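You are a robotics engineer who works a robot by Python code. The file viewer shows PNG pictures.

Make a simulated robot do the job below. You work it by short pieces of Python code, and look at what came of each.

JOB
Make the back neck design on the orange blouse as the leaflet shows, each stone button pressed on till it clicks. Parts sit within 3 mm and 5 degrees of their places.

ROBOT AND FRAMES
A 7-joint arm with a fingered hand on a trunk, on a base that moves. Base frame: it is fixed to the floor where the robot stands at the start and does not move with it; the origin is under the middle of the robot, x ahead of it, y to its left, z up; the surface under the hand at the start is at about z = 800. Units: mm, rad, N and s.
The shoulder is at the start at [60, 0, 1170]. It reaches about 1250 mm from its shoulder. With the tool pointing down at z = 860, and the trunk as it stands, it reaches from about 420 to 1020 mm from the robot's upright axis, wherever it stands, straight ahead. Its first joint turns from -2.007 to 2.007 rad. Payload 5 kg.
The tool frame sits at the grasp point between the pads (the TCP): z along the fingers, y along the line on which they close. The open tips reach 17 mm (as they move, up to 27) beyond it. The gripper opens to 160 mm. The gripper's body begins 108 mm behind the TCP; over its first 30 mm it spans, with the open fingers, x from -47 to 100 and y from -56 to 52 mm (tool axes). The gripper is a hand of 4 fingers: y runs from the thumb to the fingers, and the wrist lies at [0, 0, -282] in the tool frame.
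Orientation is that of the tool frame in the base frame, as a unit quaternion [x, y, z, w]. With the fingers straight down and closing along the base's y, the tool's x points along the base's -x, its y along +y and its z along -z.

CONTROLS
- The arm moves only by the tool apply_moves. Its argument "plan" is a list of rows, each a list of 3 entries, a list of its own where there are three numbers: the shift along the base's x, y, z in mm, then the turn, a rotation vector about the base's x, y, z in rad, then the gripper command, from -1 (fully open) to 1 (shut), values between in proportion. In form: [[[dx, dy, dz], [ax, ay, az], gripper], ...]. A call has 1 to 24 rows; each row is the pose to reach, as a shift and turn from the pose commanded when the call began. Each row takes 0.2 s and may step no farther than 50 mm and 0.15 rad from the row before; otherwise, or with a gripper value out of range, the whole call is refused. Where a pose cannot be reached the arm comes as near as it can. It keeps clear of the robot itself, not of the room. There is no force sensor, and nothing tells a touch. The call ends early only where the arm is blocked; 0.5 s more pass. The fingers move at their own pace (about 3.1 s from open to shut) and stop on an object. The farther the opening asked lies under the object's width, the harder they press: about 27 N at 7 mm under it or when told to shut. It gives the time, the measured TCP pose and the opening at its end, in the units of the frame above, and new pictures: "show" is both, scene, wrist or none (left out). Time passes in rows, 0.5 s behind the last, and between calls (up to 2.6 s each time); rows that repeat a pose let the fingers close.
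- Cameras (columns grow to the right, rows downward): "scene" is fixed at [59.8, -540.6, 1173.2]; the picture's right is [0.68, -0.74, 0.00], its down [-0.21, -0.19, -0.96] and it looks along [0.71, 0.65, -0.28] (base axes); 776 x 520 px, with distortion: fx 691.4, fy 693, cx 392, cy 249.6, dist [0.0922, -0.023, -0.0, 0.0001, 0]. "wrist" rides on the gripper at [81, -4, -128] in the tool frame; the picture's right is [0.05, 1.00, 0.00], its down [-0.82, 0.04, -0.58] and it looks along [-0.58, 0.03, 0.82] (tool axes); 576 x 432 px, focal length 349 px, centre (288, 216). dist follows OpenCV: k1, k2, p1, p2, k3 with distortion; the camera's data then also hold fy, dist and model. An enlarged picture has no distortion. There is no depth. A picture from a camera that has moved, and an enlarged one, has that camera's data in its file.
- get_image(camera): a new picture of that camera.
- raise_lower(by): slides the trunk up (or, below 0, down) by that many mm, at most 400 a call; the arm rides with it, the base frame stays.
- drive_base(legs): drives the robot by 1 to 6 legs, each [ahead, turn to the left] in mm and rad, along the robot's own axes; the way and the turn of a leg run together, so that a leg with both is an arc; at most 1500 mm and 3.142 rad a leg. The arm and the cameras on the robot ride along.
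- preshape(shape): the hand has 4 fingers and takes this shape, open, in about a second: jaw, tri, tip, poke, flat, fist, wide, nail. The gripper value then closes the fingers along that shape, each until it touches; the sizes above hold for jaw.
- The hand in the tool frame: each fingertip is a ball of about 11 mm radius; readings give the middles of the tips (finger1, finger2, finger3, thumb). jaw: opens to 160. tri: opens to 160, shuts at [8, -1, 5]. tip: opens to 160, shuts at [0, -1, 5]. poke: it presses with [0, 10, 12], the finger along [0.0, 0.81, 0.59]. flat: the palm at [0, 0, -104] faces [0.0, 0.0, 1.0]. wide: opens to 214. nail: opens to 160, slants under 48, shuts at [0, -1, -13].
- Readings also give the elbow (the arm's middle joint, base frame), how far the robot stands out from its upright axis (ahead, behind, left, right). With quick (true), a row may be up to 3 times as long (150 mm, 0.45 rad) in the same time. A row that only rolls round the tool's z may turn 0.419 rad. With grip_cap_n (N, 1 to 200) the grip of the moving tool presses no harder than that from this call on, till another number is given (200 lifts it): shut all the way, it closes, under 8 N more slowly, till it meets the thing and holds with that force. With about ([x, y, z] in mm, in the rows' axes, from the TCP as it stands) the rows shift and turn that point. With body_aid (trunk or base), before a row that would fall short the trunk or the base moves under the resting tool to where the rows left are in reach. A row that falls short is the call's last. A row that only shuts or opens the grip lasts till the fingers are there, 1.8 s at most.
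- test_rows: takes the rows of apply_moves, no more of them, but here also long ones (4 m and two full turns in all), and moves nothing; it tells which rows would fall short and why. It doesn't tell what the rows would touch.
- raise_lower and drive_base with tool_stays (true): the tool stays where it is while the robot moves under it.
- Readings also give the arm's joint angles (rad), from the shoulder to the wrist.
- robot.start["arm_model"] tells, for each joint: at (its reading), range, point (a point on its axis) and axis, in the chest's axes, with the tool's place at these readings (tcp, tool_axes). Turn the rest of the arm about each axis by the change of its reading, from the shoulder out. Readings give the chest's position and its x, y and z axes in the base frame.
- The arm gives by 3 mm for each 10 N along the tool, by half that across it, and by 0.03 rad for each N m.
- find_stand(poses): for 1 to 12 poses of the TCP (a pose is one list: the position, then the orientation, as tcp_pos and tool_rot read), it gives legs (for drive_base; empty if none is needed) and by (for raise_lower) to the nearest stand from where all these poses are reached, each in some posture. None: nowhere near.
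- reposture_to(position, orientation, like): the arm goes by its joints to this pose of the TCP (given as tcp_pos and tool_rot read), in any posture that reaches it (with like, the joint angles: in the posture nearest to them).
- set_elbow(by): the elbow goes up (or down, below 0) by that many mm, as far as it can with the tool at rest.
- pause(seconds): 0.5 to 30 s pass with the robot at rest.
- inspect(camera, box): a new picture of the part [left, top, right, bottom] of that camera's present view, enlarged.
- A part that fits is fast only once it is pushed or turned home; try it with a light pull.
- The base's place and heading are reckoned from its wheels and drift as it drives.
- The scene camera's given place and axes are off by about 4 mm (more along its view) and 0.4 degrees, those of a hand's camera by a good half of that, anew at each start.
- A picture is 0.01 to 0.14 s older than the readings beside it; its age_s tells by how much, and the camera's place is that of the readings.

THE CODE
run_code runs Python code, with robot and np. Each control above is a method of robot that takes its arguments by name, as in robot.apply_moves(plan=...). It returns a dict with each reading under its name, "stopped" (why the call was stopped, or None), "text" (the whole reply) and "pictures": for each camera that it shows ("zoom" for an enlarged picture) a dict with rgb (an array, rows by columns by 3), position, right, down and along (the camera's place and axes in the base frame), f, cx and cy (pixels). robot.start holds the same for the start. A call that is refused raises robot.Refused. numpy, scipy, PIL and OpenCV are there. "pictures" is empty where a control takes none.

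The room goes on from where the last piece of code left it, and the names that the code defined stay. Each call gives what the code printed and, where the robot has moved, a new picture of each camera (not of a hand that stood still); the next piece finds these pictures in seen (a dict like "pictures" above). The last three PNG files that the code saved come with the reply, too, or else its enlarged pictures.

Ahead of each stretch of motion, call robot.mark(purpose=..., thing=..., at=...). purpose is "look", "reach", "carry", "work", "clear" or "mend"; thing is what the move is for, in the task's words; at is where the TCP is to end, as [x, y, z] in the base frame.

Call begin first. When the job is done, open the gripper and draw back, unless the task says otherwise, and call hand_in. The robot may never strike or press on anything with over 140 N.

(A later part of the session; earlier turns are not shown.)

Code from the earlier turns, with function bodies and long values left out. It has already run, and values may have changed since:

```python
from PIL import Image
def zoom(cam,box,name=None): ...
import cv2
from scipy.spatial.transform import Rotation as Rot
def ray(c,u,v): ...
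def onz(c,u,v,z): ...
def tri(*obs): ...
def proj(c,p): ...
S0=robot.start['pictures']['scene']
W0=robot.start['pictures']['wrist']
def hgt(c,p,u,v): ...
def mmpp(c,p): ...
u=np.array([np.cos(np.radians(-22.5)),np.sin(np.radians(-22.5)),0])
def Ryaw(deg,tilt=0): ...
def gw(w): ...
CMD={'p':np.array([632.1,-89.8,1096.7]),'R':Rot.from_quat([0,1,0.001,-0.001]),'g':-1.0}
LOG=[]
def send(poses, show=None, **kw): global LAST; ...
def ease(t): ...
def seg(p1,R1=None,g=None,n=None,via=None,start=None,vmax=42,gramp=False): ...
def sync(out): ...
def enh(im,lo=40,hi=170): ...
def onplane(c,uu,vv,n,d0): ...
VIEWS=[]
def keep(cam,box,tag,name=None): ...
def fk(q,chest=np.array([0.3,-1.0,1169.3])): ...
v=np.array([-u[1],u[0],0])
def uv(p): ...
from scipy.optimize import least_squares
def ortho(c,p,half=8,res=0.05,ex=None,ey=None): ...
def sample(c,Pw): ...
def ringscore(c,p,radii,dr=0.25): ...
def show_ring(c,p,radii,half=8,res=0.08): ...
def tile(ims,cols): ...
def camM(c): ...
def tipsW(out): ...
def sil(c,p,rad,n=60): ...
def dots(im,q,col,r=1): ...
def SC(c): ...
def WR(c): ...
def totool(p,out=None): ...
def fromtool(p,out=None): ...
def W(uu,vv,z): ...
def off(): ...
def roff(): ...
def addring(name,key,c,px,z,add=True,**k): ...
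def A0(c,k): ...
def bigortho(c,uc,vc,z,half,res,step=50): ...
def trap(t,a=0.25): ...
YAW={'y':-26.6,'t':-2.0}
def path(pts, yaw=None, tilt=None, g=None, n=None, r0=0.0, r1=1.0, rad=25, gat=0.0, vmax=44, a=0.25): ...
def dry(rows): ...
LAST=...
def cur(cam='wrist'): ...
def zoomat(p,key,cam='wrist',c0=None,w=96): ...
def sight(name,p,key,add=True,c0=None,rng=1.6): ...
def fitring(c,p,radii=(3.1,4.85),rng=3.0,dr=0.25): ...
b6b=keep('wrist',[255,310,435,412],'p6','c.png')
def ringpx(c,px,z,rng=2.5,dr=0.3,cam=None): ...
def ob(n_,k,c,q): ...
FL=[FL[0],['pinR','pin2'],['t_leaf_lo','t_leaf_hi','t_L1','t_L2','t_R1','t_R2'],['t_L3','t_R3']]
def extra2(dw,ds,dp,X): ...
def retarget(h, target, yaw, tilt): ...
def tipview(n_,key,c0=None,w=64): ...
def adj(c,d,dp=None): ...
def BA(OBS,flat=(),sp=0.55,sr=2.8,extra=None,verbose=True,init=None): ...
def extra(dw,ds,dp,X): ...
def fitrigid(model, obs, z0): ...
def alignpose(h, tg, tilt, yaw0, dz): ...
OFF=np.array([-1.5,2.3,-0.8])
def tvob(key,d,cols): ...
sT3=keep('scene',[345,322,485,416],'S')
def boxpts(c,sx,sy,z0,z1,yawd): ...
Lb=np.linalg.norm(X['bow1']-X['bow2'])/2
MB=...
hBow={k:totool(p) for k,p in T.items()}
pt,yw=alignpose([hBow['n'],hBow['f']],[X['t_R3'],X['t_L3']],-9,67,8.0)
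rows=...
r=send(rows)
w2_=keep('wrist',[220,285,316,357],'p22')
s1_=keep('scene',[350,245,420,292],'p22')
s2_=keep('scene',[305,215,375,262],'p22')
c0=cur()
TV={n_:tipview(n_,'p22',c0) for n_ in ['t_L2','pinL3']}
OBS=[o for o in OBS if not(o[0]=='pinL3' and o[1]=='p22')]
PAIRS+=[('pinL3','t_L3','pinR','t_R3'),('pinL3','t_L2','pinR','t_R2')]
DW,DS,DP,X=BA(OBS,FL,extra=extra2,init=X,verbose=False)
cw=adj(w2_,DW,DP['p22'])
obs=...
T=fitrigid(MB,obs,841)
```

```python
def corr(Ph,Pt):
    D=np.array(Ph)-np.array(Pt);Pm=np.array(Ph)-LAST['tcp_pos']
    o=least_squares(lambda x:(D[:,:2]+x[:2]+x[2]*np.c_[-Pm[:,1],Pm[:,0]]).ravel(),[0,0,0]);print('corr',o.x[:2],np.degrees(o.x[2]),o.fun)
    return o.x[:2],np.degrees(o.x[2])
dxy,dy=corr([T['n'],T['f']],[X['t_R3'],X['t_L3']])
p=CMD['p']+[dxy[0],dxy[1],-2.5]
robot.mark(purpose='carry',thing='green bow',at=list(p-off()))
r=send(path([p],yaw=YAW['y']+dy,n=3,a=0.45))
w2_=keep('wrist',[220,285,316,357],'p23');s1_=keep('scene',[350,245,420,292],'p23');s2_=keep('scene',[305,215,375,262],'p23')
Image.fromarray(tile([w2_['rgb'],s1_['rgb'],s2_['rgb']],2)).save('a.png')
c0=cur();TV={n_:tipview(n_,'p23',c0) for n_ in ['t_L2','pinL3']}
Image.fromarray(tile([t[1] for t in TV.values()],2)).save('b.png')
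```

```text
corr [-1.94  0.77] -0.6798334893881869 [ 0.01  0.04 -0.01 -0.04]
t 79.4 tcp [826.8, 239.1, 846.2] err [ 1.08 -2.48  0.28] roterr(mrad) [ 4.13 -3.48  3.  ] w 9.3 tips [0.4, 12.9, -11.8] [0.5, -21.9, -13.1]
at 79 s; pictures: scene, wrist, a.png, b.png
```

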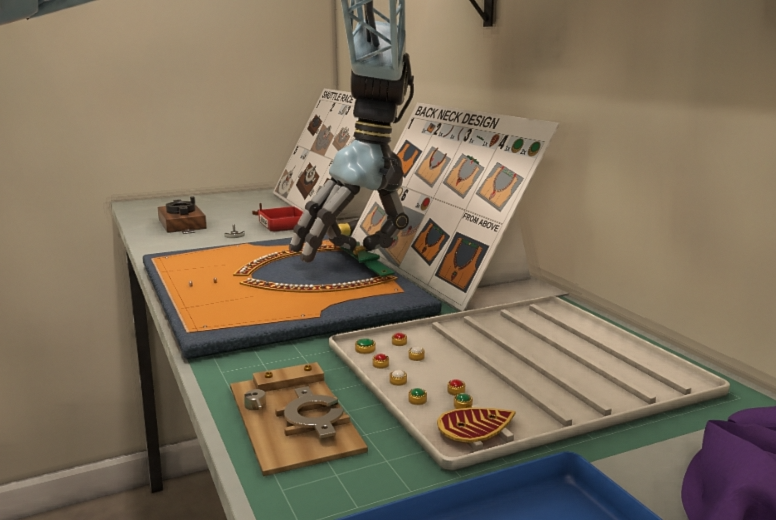

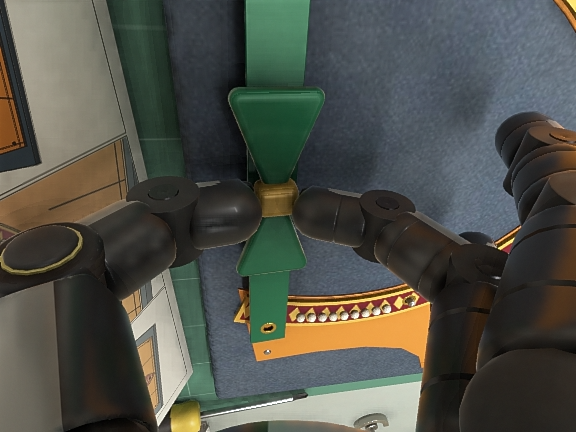

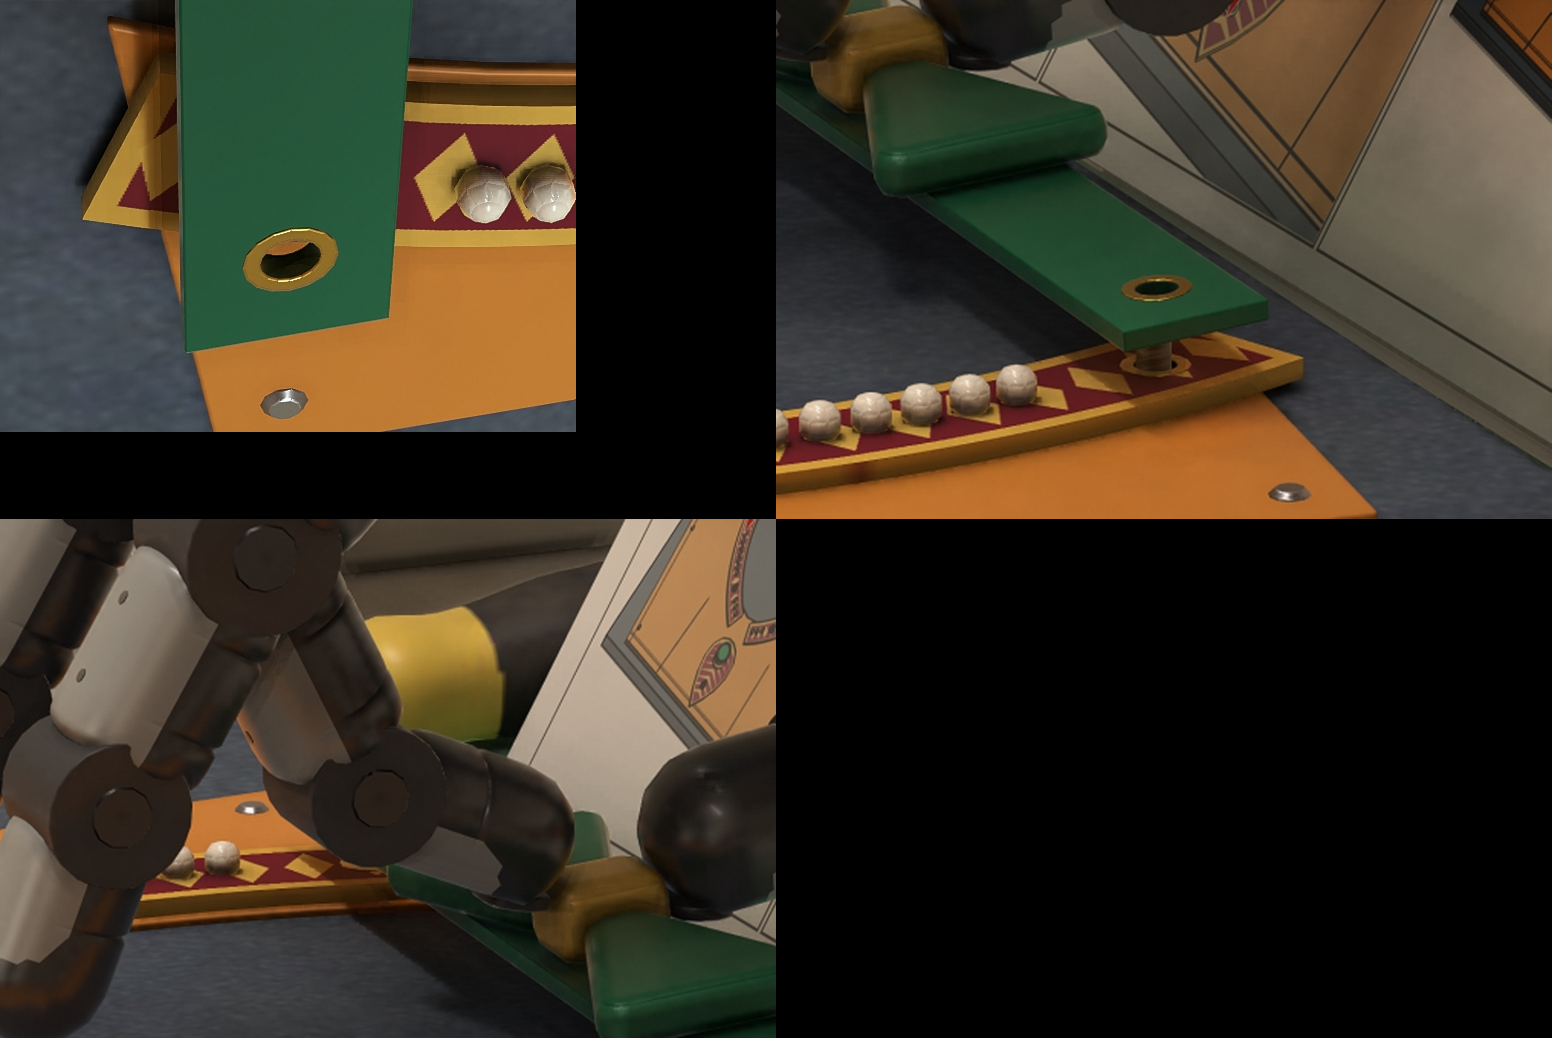

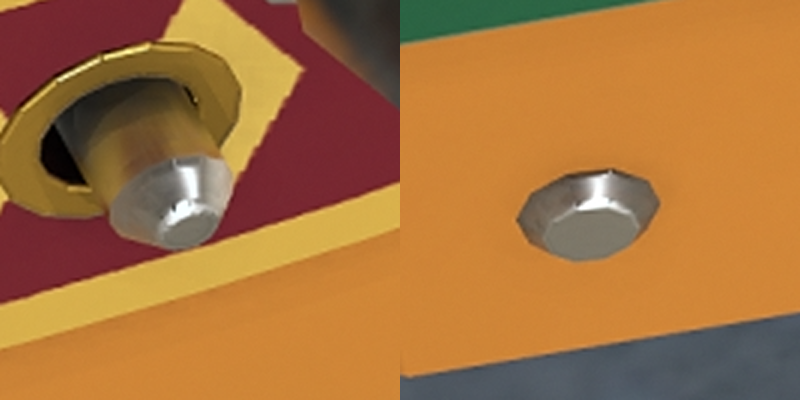

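```python
tvob('p23',dict(t_L2=(191,225),pinL3=(591,233)),2)
DW,DS,DP,X=BA(OBS,FL,extra=extra2,init=X,verbose=False);print(DP['p23'])
cw=adj(w2_,DW,DP['p23'])
obs=[('f',cw,np.array([290.5,259.5])),('fr',cw,np.array([187.5,352])),('fl',cw,np.array([388.5,318])),
('n',SC(s1_),np.array([1156.5-776,288])),('nl',SC(s1_),np.array([1125.5-776,333])),('nr',SC(s1_),np.array([1267-776,302.5]))]
T=fitrigid(MB,obs,838)
print(uv(T['n']-X['t_R3']),uv(T['f']-X['t_L3']))
dxy,dy=corr([T['n'],T['f']],[X['t_R3'],X['t_L3']])
```

```text
cost 86.0 n 161 dw [ 0.36  0.9  -1.01 -1.04  2.43  0.35] ds [ 0.8   5.38 -8.84 -3.65  0.58  1.82]
[-0.44 -0.32 -0.39 -1.7   1.75  0.64]
rigid res [ 0.05  0.38 -0.14 -0.2   0.11 -0.15  0.28  0.26 -0.28 -0.08  0.04 -0.15] tilt deg [-1.   -3.42 67.82]
[ 0.66 -0.15  3.85] [-0.09 -0.28  5.09]
corr [-0.18  0.34] -0.21631769626464653 [ 0.02  0.06 -0.02 -0.06]
at 79 s; pictures: none, as the robot has not moved
```

```python
YAW['y']+=dy;Rn=Ryaw(YAW['y'],YAW['t']);p0=CMD['p']+[dxy[0],dxy[1],0]
robot.mark(purpose='carry',thing='green bow',at=list(p0-off()+[0,0,-7]))
r=send([(p0+[0,0,dz],Rn,CMD['g']) for dz in (-0.7,-2.7,-5.2,-7)])
w2_=keep('wrist',[220,285,316,357],'p24');s1_=keep('scene',[350,245,420,292],'p24')
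Image.fromarray(tile([w2_['rgb'],s1_['rgb']],2)).save('a.png')
```

```text
t 80.4 tcp [827.0, 239.5, 842.0] err [ 1.47 -2.42  3.08] roterr(mrad) [ 4.62 -4.8  -2.21] w 9.9 tips [0.4, 12.9, -11.8] [0.4, -21.9, -14.3]
at 80 s; pictures: scene, wrist, a.png
```

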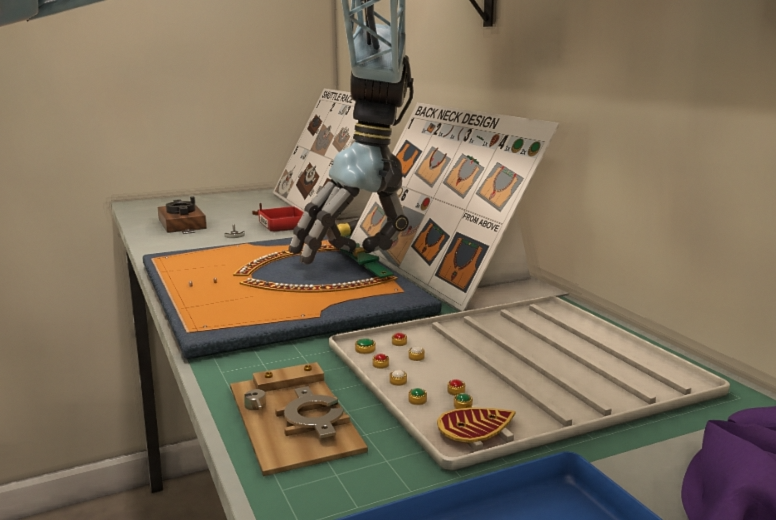

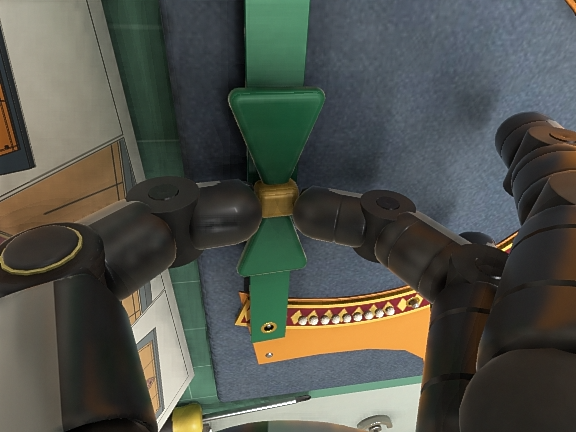

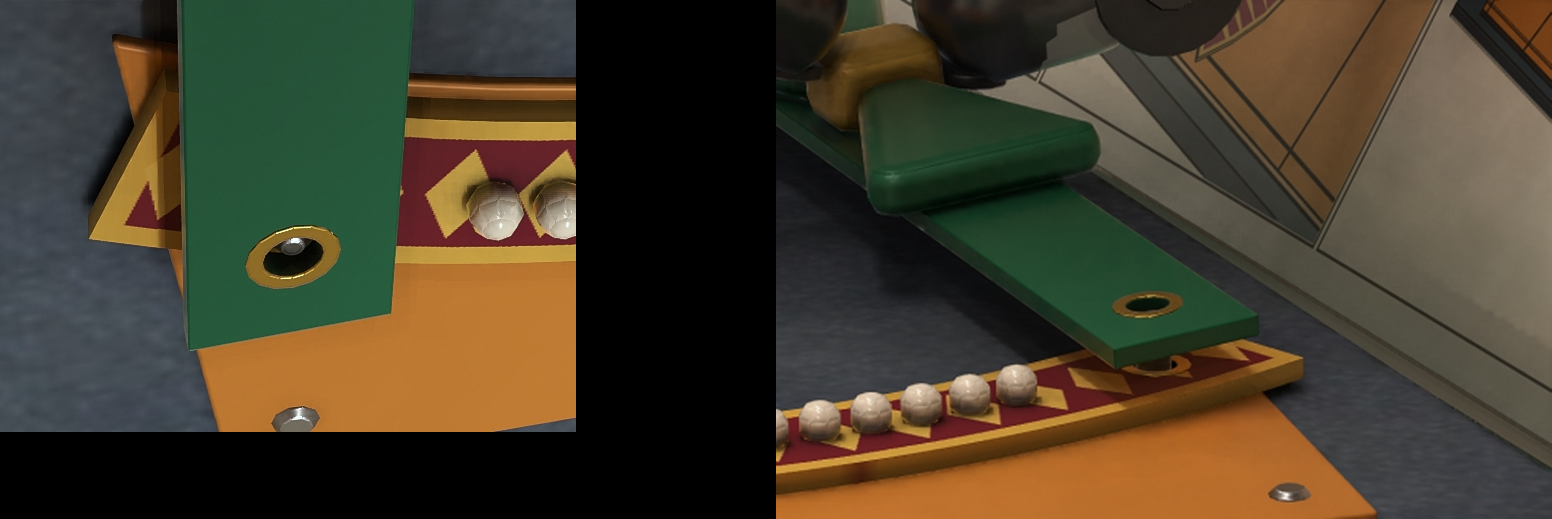

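```python
c0=cur();TV={n_:tipview(n_,'p24',c0) for n_ in ['t_L2','pinL3','t_L3']}
Image.fromarray(tile([t[1] for t in TV.values()],3)).save('b.png')
s2_=keep('scene',[350,185,440,265],'p24','a.png');w3_=keep('wrist',[0,120,220,330],'p24','c.png')
```

```text
at 80 s; pictures: b.png, a.png, c.png
```

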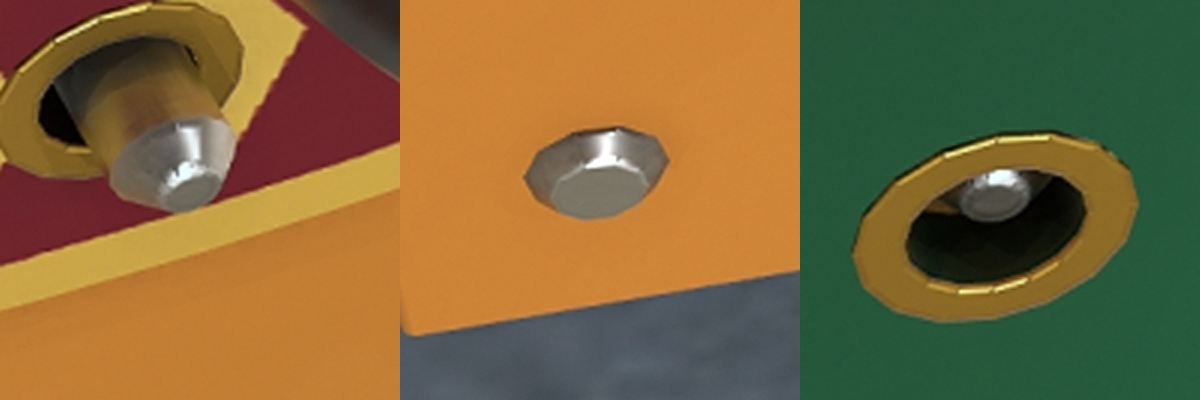

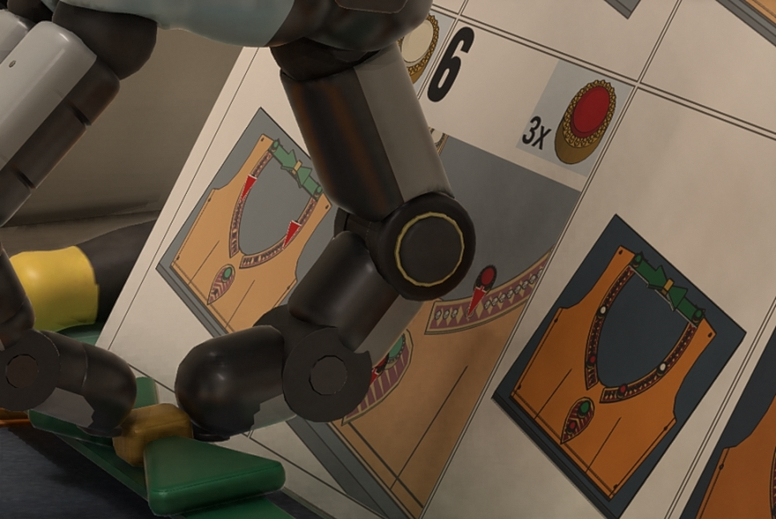

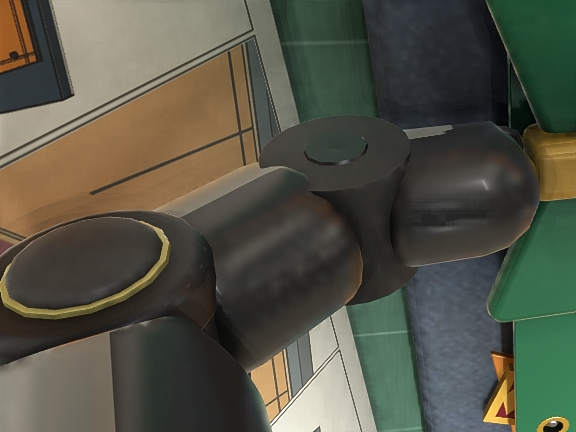

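```python
tvob('p24',dict(t_L2=(190,187),pinL3=(600,191),t_L3=(995,197)),3)
DW,DS,DP,X=BA(OBS,FL,extra=extra2,init=X,verbose=False);print(DP['p24'])
cw=adj(w2_,DW,DP['p24'])
obs=[('f',cw,np.array([293.5,257])),('fr',cw,np.array([190.5,349.5])),('fl',cw,np.array([391.5,313])),
('n',SC(s1_),np.array([1147.5-776,304])),('nl',SC(s1_),np.array([1116-776,349])),('nr',SC(s1_),np.array([1258-776,317]))]
T=fitrigid(MB,obs,835)
print(uv(T['n']-X['t_R3']),uv(T['f']-X['t_L3']))
dxy,dy=corr([T['n'],T['f']],[X['t_R3'],X['t_L3']])
print(np.linalg.norm(X['t_R3']-X['t_L3']),2*Lb)
p,e=tri((cw if 0 else adj(w3_,DW,DP['p24']),86,266),(SC(s2_),431,249));print('knuckle cap',uv(p),totool(p),e)
p,e=tri((adj(w3_,DW,DP['p24']),255,33),(SC(s2_),422,519));print('leaflet line',uv(p),e)
```

```text
cost 87.9 n 167 dw [ 0.37  0.84 -1.02 -1.27  2.48  0.56] ds [ 0.63  5.45 -8.9  -3.59  0.78  1.74]
[-0.15 -0.07  0.27  1.59  1.3  -1.1 ]
rigid res [ 0.05  0.35 -0.11 -0.19  0.09 -0.13  0.31  0.22 -0.28 -0.06  0.   -0.12] tilt deg [-1.58 -3.86 67.45]
[-0.42  0.43  1.5 ] [0.06 0.23 1.53]
corr [ 0.04 -0.39] 0.14033656054993532 [ 0.04  0.09 -0.04 -0.09]
199.05247133189593 198.84751352425695
knuckle cap [748.51 523.31 886.77] [ 13.46 -68.44 -56.04] [0.09163167111049585, 0.09163167111049392]
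leaflet line [742.85 520.33 815.52] [1.7228844092243778, 1.7228844092245492]
at 80 s; pictures: none, as the robot has not moved
```

```python
YAW['y']+=0.18;YAW['t']=-10.5;Rn=Ryaw(YAW['y'],YAW['t'])
hm=totool((T['n']+T['f'])/2+[0,0,-3])
p0=CMD['p']+np.array([0.05,-0.55,0])+CMD['R'].apply(hm)-Rn.apply(hm)
print(p0-CMD['p'])
robot.mark(purpose='work',thing='green bow',at=list(p0+[1.5,-2.3,0.5]))
r=send([(p0+[0,0,0.5],Rn,CMD['g']),(p0,Rn,CMD['g'])])
w2_=keep('wrist',[220,285,316,357],'p25');s1_=keep('scene',[350,245,420,292],'p25')
Image.fromarray(tile([w2_['rgb'],s1_['rgb']],2)).save('a.png')
```

```text
[ 0.3  -0.68  0.15]
t 81.2 tcp [827.6, 240.1, 840.7] err [ 1.77 -1.14  1.62] roterr(mrad) [-0.7   0.42 -0.9 ] w 9.8 tips [0.4, 12.9, -11.8] [0.3, -22.0, -12.9]
at 81 s; pictures: scene, wrist, a.png
```

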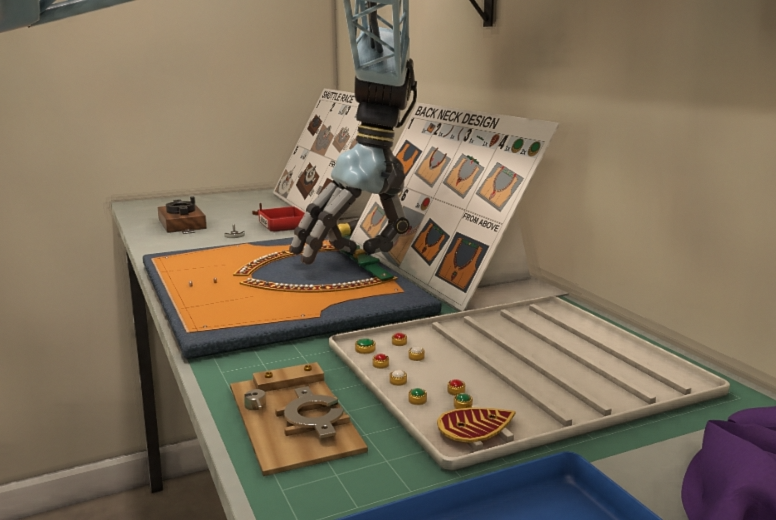

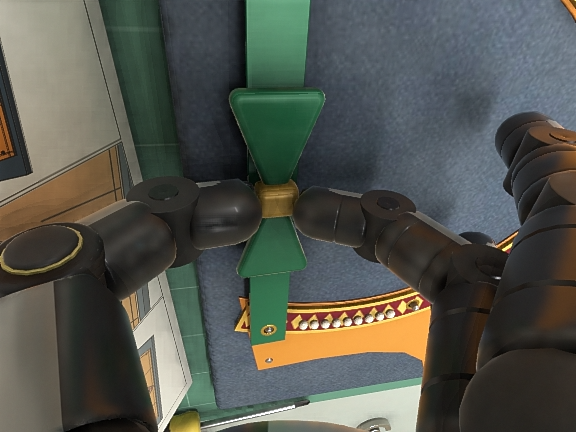

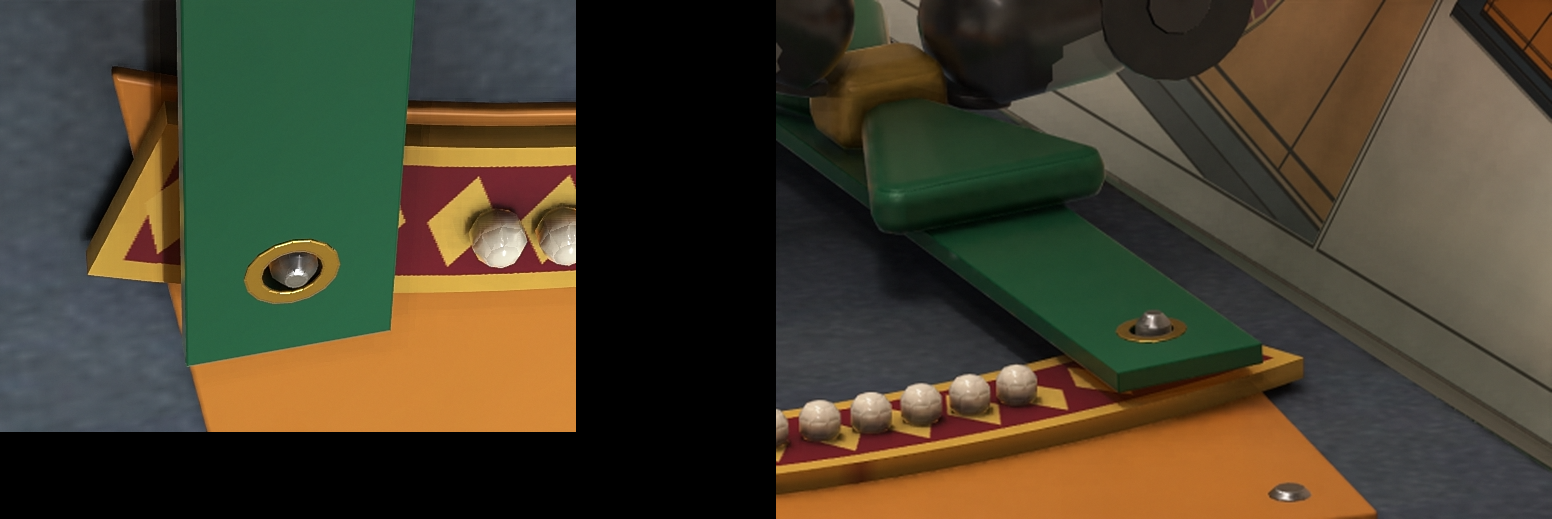

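```python
robot.mark(purpose='clear',thing='green bow',at=list(np.array(LAST['tcp_pos'])+[0,0,18]-6*u))
p=CMD['p'].copy()
r=send([(p+[0,0,1.5],CMD['R'],gw(30))]*3+[(p+[0,0,dz]-k*u,CMD['R'],gw(30)) for dz,k in ((3,0),(9,1),(18,6))])
print(r['fingertips'])
w2_=keep('wrist',[215,265,311,337],'p26');s1_=keep('scene',[315,225,420,295],'p26')
Image.fromarray(tile([w2_['rgb'],s1_['rgb']],2)).save('a.png')
sR=keep('scene',[425,400,545,480],'S','b.png')
Image.fromarray(b6b['rgb']).save('c.png')
```

```text
t 82.7 tcp [823.6, 241.4, 859.1] err [ 3.31 -2.14  2.02] roterr(mrad) [-2.36 -0.68 -0.8 ] w 29.2 tips [0.1, 25.2, -11.7] [0.2, -28.3, -13.8]
[[30.7, 124.3, -15.4], [0.1, 25.2, -11.7], [-30.0, 123.5, -14.4], [0.2, -28.3, -13.8]]
at 83 s; pictures: scene, wrist, a.png, b.png, c.png
```

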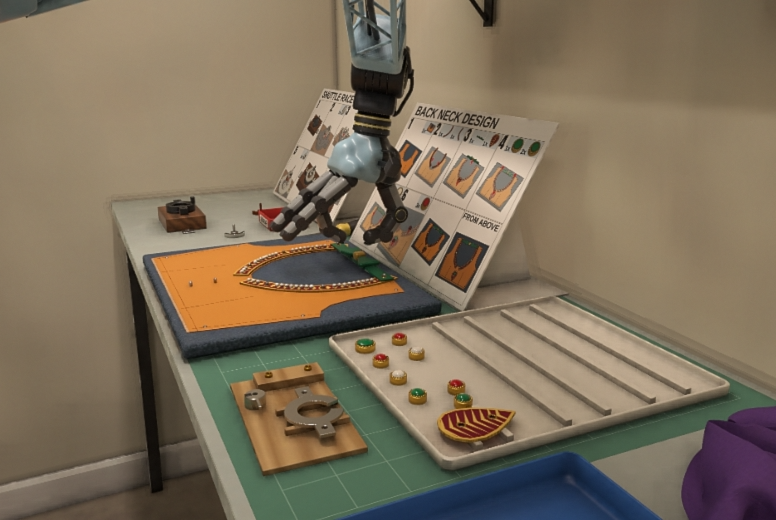

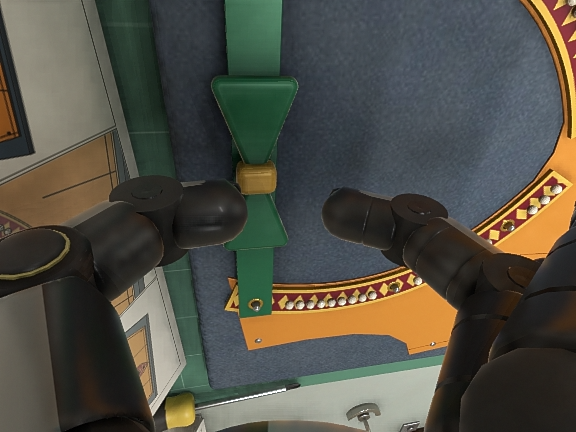

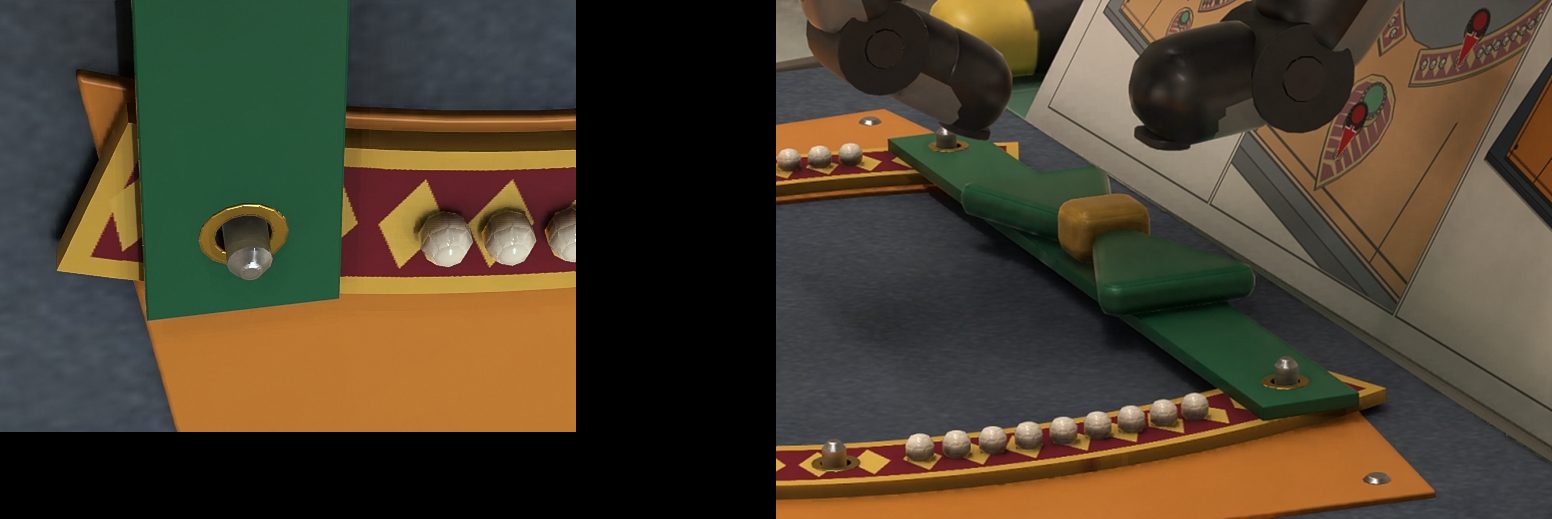

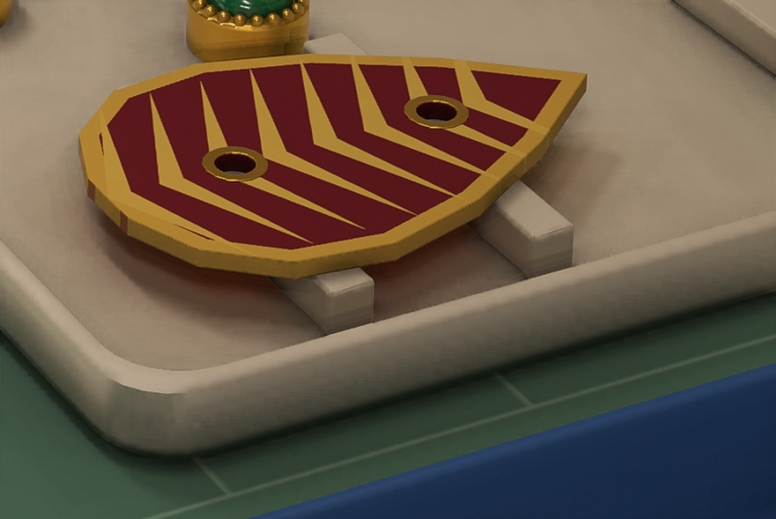

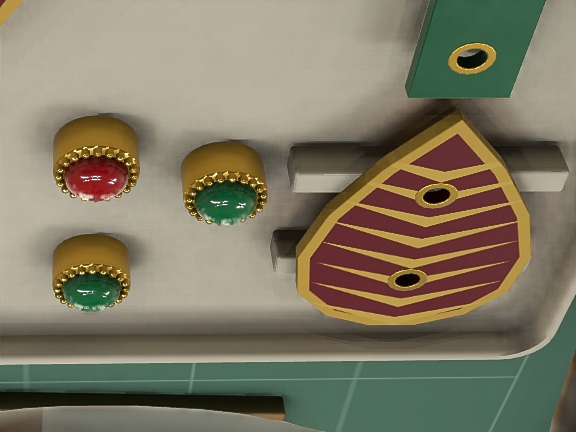

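```python
def toolortho(c,y0,z0,half,res,x=0,out=None,step=10):
    out=out or LAST;Rm=Rot.from_quat(out['tool_rot'])
    im=ortho(c,fromtool([x,y0,z0],out),half,res,ex=-Rm.apply([0,1,0]),ey=Rm.apply([0,0,1])).copy();n=im.shape[0]
    im=np.clip(im.astype(float)*1.8,0,255).astype(np.uint8)
    for a in np.arange(np.ceil((z0-half)/step)*step,z0+half,step):
        y=int((n-1)/2+(a-z0)/res);cv2.line(im,(0,y),(n,y),(0,255,255),1);cv2.putText(im,str(int(a)),(2,y-2),0,0.45,(255,255,0),1)
    for a in np.arange(np.ceil((y0-half)/step)*step,y0+half,step):
        x_=int((n-1)/2-(a-y0)/res);cv2.line(im,(x_,0),(x_,n),(0,255,255),1);cv2.putText(im,str(int(a)),(x_+2,n//2-230),0,0.45,(255,255,0),1)
    return im
sv=keep('scene',[310,195,420,268],'p26')
im=toolortho(SC(sv),-5,-15,75,0.11);n=im.shape[0]
Image.fromarray(im[n//2-250:n//2+250]).save('a.png')
print(totool(S0['position']))
for vv in (-10,-12,-14):print(vv,uv(onplane(SC(sR),600,260,v,vv)),uv(onplane(SC(sR),600,338,v,vv)))
print(uv(onz(SC(sR),573,228,811.4)),uv(onz(SC(sR),540,239,811.4)),uv(onz(SC(sR),373,284,811.4)),uv(onz(SC(sR),338,295,811.4)))
Image.fromarray(np.hstack([bigortho(A0(W0,'p0'),690,20,814,60,0.2,10),bigortho(SC(sR),590,20,814,60,0.2,10)])).save('b.png')
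```

```text
[1017.27  451.42 -234.44]
-10 [611.96 -10.   813.09] [612.74 -10.   799.91]
-12 [610.48 -12.   814.59] [611.26 -12.   801.46]
-14 [608.99 -14.   816.09] [609.77 -14.   803.02]
[615.09   1.24 811.4 ] [608.93   0.79 811.4 ] [580.07   0.96 811.4 ] [573.93   0.65 811.4 ]
at 83 s; pictures: a.png, b.png
```

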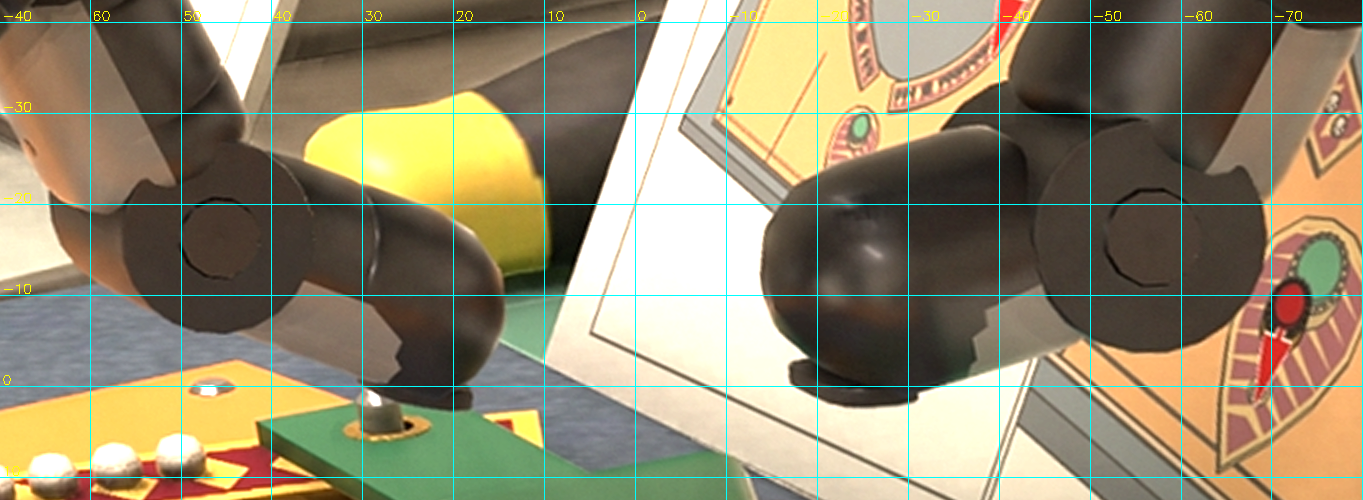

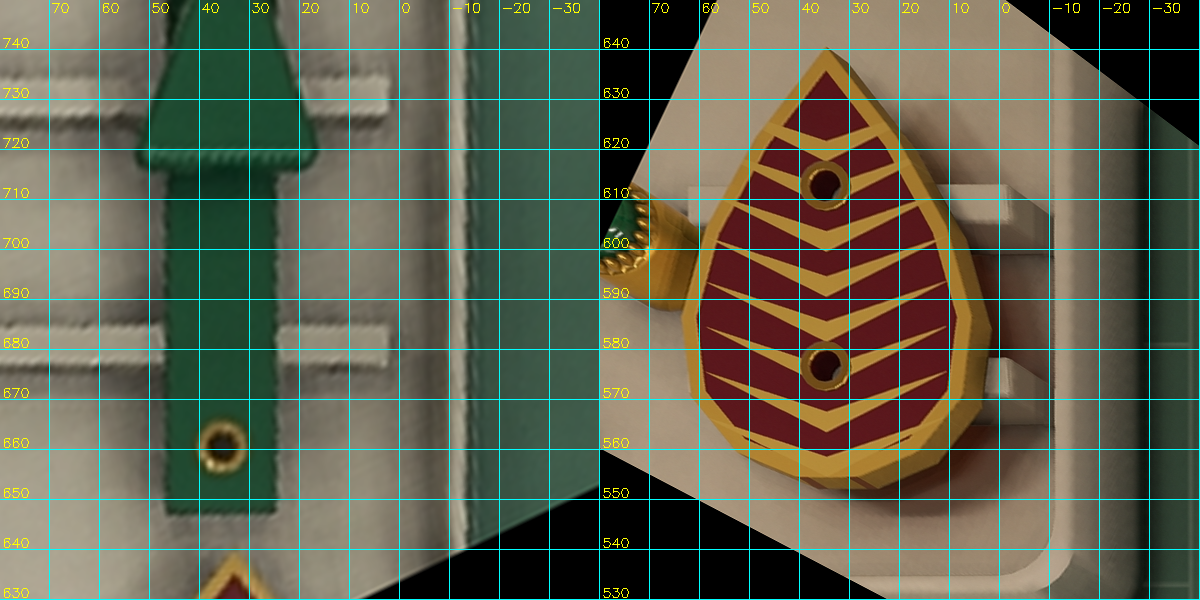

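```python
z5=[z for z in VIEWS if z['tag']=='p5'][0];full5=dict(z5,f=348.7,cx=288.,cy=216.)
p,e=tri((adj(full5,DW,DP['p5']),314,348),(SC(S0),570,451));print('blue corner',uv(p),e)
for q in [(345,518),(450,486),(680,516)]:print(uv(onz(SC(S0),*q,p[2])))
for q in [(195,413),(410,393)]:print(uv(onz(adj(full5,DW,DP['p5']),*q,p[2])))
zoom('scene',[430,410,730,520],'a.png')
# buttons from the scene camera
BT={'G':(365.5,343),'R1':(399.5,336),'R2':(381,357),'W1':(416.5,350),'W2':(398.5,374),'g1':(418,393),'R3':(456,384),'g2':(463,397)}
Image.fromarray(bigortho(SC(sT3),590,170,812,110,0.22,10)).save('b.png')
```

```text
blue corner [639.75 -50.39 817.77] [0.16645892207765745, 0.16645892207770344]
[421.59 -50.5  817.77]
[515.39 -50.26 817.77]
[ 659.18 -155.31  817.77]
[463.96 -47.56 817.77]
[ 658.4  -182.05  817.77]
at 83 s; pictures: a.png, b.png
```

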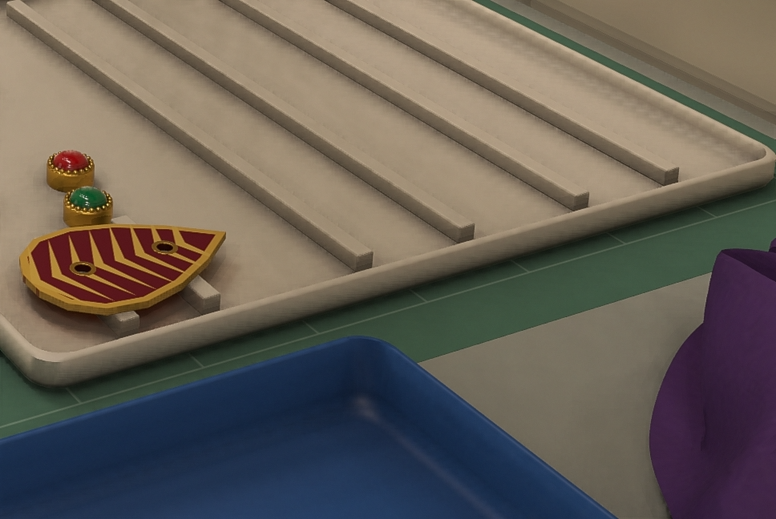

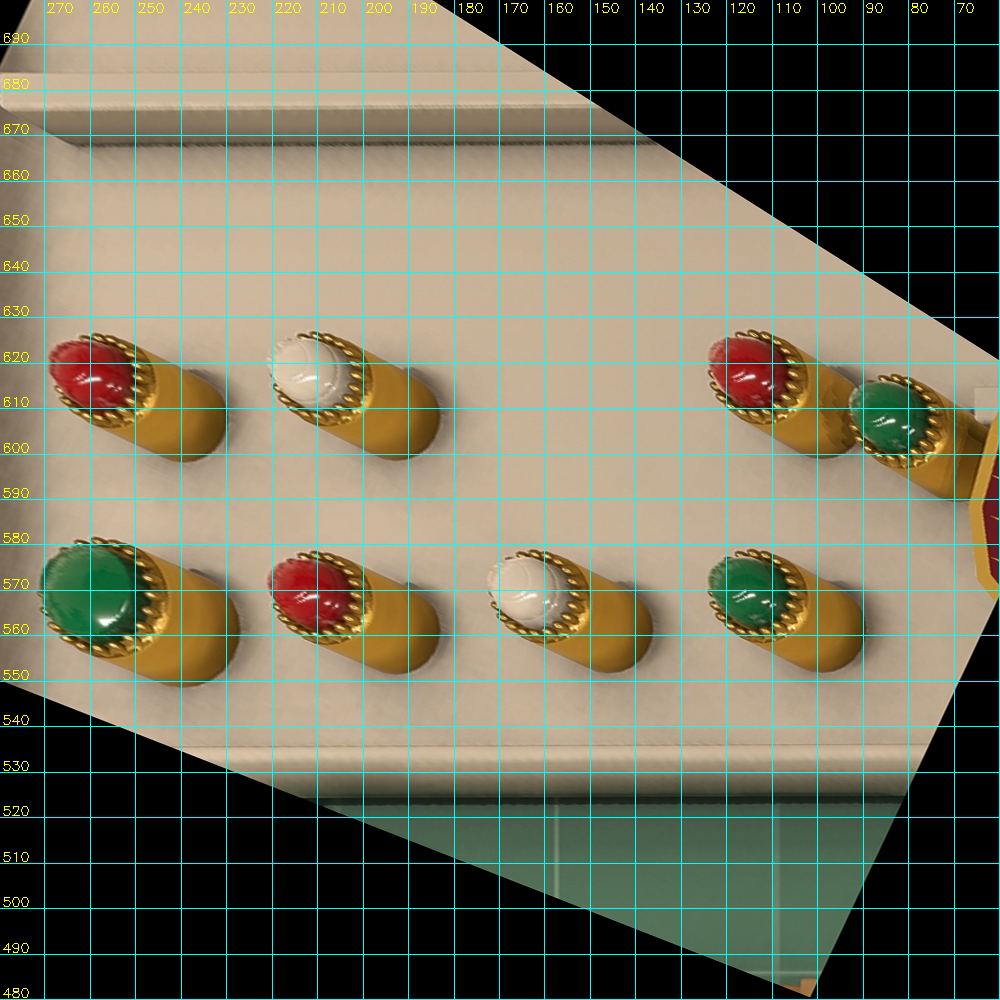

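```python
def path(pts,yaw=None,tilt=None,g=None,n=None,r0=0.0,r1=1.0,rad=25,gat=0.0,vmax=44,a=0.25,wmax=0.146):
    y0,t0=YAW['y'],YAW['t'];yaw=y0 if yaw is None else yaw;tilt=t0 if tilt is None else tilt;g=CMD['g'] if g is None else g
    Q=[CMD['p']]+[np.array(p,float) for p in pts];C=[Q[0]]
    for i in range(1,len(Q)-1):
        d0=Q[i]-Q[i-1];d1=Q[i+1]-Q[i];l0=np.linalg.norm(d0);l1=np.linalg.norm(d1)
        A=Q[i]-d0/l0*min(rad,l0*0.5);B=Q[i]+d1/l1*min(rad*2,l1*0.5)
        C+=[(1-s)**2*A+2*s*(1-s)*Q[i]+s*s*B for s in np.linspace(0,1,20)]
    C=np.array(C+[Q[-1]]);s=np.r_[0,np.cumsum(np.linalg.norm(np.diff(C,axis=0),axis=1)+1e-9)]
    ang=np.radians(np.hypot(yaw-y0,tilt-t0))
    nn=int(np.ceil(max(s[-1]/(1-a)/vmax,ang/0.85/wmax/(r1-r0),1)));n=max(n or 1,nn)
    o=[]
    for i in range(1,n+1):
        f=float(trap(i/n,a));fr=float(trap((i/n-r0)/(r1-r0),0.15))
        o.append((np.array([np.interp(f*s[-1],s,C[:,k]) for k in range(3)]),Ryaw(y0+(yaw-y0)*fr,t0+(tilt-t0)*fr),g if i/n>gat else CMD['g']))
    PEND.update(y=yaw,t=tilt)
    return o
PEND={}
def run(rows,**k):
    r=send(rows,**k)
    if not r['stopped']:YAW.update(PEND)
    else: sync(r)
    return r
def send(poses,show=None,**kw):
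    out=None
    for i in range(0,len(poses),24):
        ch=poses[i:i+24];plan=[];prev=np.zeros(3)
        for p,R,g in ch:
            rv=(R*CMD['R'].inv()).as_rotvec();th=np.linalg.norm(rv)
            if th>1e-6:
                alt=rv*(th-2*np.pi)/th
                if np.linalg.norm(alt-prev)<np.linalg.norm(rv-prev):rv=alt
            prev=rv;plan.append([list(map(float,np.array(p)-CMD['p'])),list(map(float,rv)),float(g)])
        if kw.get('test'): return robot.test_rows(plan=plan)['text']
        a=dict(plan=plan,**kw)
        out=robot.apply_moves(**a)
        CMD['p']=np.array(ch[-1][0],float);CMD['R']=ch[-1][1];CMD['g']=ch[-1][2]
        LOG.append({k:v for k,v in out.items() if k!='pictures'})
        if out['stopped']:
            print('STOPPED',out['stopped']);print(out['text']);break
    global LAST;LAST=out
    e=(Rot.from_quat(out['tool_rot'])*CMD['R'].inv()).as_rotvec()
    print('t',out['time_s'],'tcp',out['tcp_pos'],'err',np.array(out['tcp_pos'])-CMD['p'],'roterr(mrad)',e*1000,'w',out['grip_width'],'tips',out['fingertips'][1],out['fingertips'][3])
    return out
tgt=W(592.5,36.0,840)
rows=path([W(595,490,880),W(590,60,872),tgt+OFF],yaw=-195,tilt=-2.5,g=gw(53),n=22,rad=50,r0=0.08,r1=0.95,gat=0.2,wmax=0.32,a=0.2)
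print(len(rows),send(rows,test=True))
for p,R,g in rows:print(uv(p),uv(p+R.apply([30,135,0])),uv(p+R.apply([-30,135,0])),uv(p+R.apply([0,-100,-60])))
```

```text
22 every row is in reach
fingertips at the last pose, as now bent (base frame): [[558.0, -320.0, 861.0], [555.0, -217.0, 852.0], [500.0, -305.0, 860.0], [568.0, -166.0, 853.0]]
[661.88 536.96 857.99] [529.02 507.48 882.59] [529.26 567.48 882.59] [771.14 536.54 898.76]
[653.55 531.12 860.73] [520.61 502.01 885.32] [521.01 562.01 885.32] [762.8  530.38 901.51]
[639.67 521.37 865.3 ] [504.92 501.98 889.59] [509.67 561.79 889.59] [748.5  512.73 906.32]
[621.15 506.52 871.35] [484.94 510.31 894.96] [499.77 568.45 894.96] [726.72 479.59 912.94]
[606.5  480.55 875.82] [475.75 519.56 898.36] [505.12 571.87 898.36] [701.2  427.37 918.28]
[598.8  450.73 877.8 ] [483.89 524.64 899.2 ] [526.64 566.74 899.2 ] [674.76 373.6  921.19]
[595.07 420.07 878.39] [505.12 523.14 898.65] [557.88 551.72 898.65] [646.45 325.22 922.71]
[593.83 389.19 878.12] [536.   513.35 897.23] [594.62 526.16 897.23] [616.77 284.18 923.37]
[593.47 358.29 877.55] [572.4  493.79 895.51] [632.27 489.81 895.51] [586.37 251.43 923.71]
[593.11 327.39 876.97] [610.54 463.55 893.79] [666.95 443.11 893.79] [556.76 227.09 924.05]
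[592.75 296.5  876.4 ] [647.39 422.57 892.06] [695.9  387.27 892.06] [530.21 210.56 924.39]
[592.39 265.6  875.83] [679.99 371.62 890.34] [716.79 324.24 890.34] [508.78 200.66 924.73]
[592.03 234.7  875.25] [705.74 312.28 888.61] [727.94 256.53 888.61] [494.07 195.68 925.06]
[591.67 203.8  874.68] [722.55 246.76 886.88] [728.4  187.05 886.88] [487.16 193.56 925.39]
[591.31 172.9  874.1 ] [729.08 177.82 885.15] [718.11 118.83 885.15] [488.5  192.01 925.71]
[590.95 142.   873.53] [724.74 108.43 883.42] [697.83  54.8  883.42] [497.89 188.71 926.03]
[590.59 111.11 872.95] [709.86  41.65 881.69] [669.12  -2.4  881.69] [514.49 181.51 926.35]
[590.27  80.88 870.56] [685.6  -19.02 878.15] [634.23 -50.02 878.15] [536.94 169.25 924.85]
[590.1   57.54 863.25] [659.54 -61.87 869.87] [602.36 -80.05 869.87] [558.95 155.53 918.28]
[590.15  45.49 850.79] [642.61 -82.33 856.84] [583.48 -92.51 856.84] [572.74 146.59 906.25]
[590.21  39.53 842.1 ] [637.56 -90.27 847.99] [578.07 -98.1  847.99] [576.83 141.18 897.68]
[590.23  37.55 839.2 ] [637.58 -92.25 845.09] [ 578.09 -100.08  845.09] [576.85 139.2  894.78]
at 83 s; pictures: scene, wrist
```

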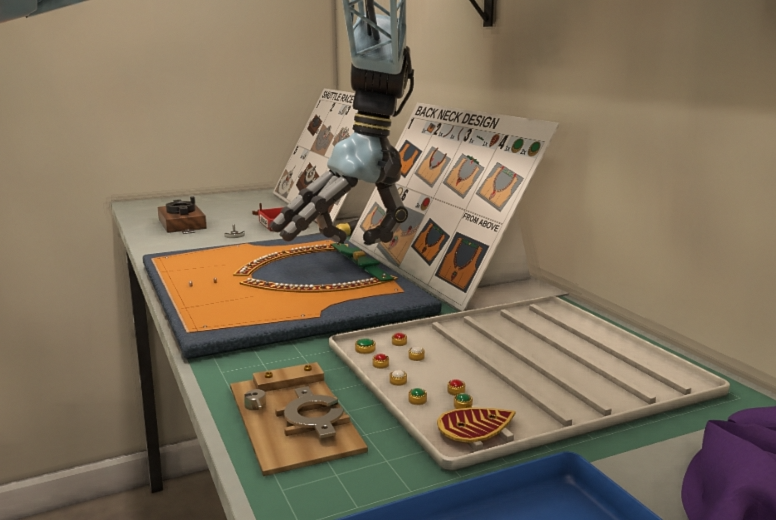

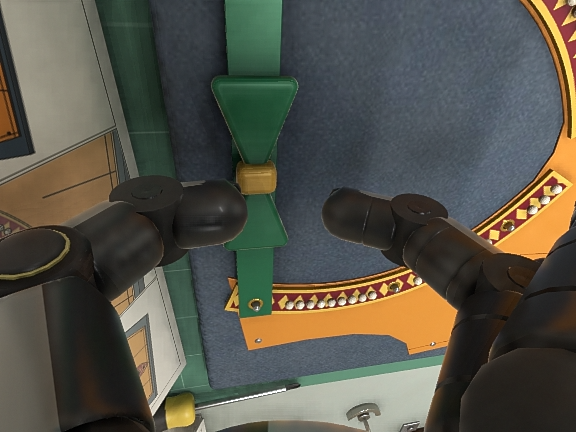

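```python
robot.mark(purpose='reach',thing='leaf piece',at=list(tgt))
r=run(rows,quick=True)
print(uv(r['tcp_pos']),r['fingertips'],r['joint angles'],r['elbow'])
h1=keep('wrist',[160,90,420,285],'p27','a.png')
h2=keep('scene',[420,345,560,465],'p27','b.png')
```

```text
t 87.6 tcp [560.4, -193.2, 840.9] err [ 0.72 -2.02  1.7 ] roterr(mrad) [3.53 1.93 2.85] w 51.5 tips [0.3, 36.5, -7.9] [0.0, -38.1, -11.0]
[591.68  35.96 840.9 ] [[29.5, 125.3, -14.8], [0.3, 36.5, -7.9], [-30.4, 123.9, -15.3], [0.0, -38.1, -11.0]] [0.0, 0.7, -0.412, 2.14, 0.585, 0.407, 0.963] [409.5, -19.0, 1526.8]
at 88 s; pictures: scene, wrist, a.png, b.png
```

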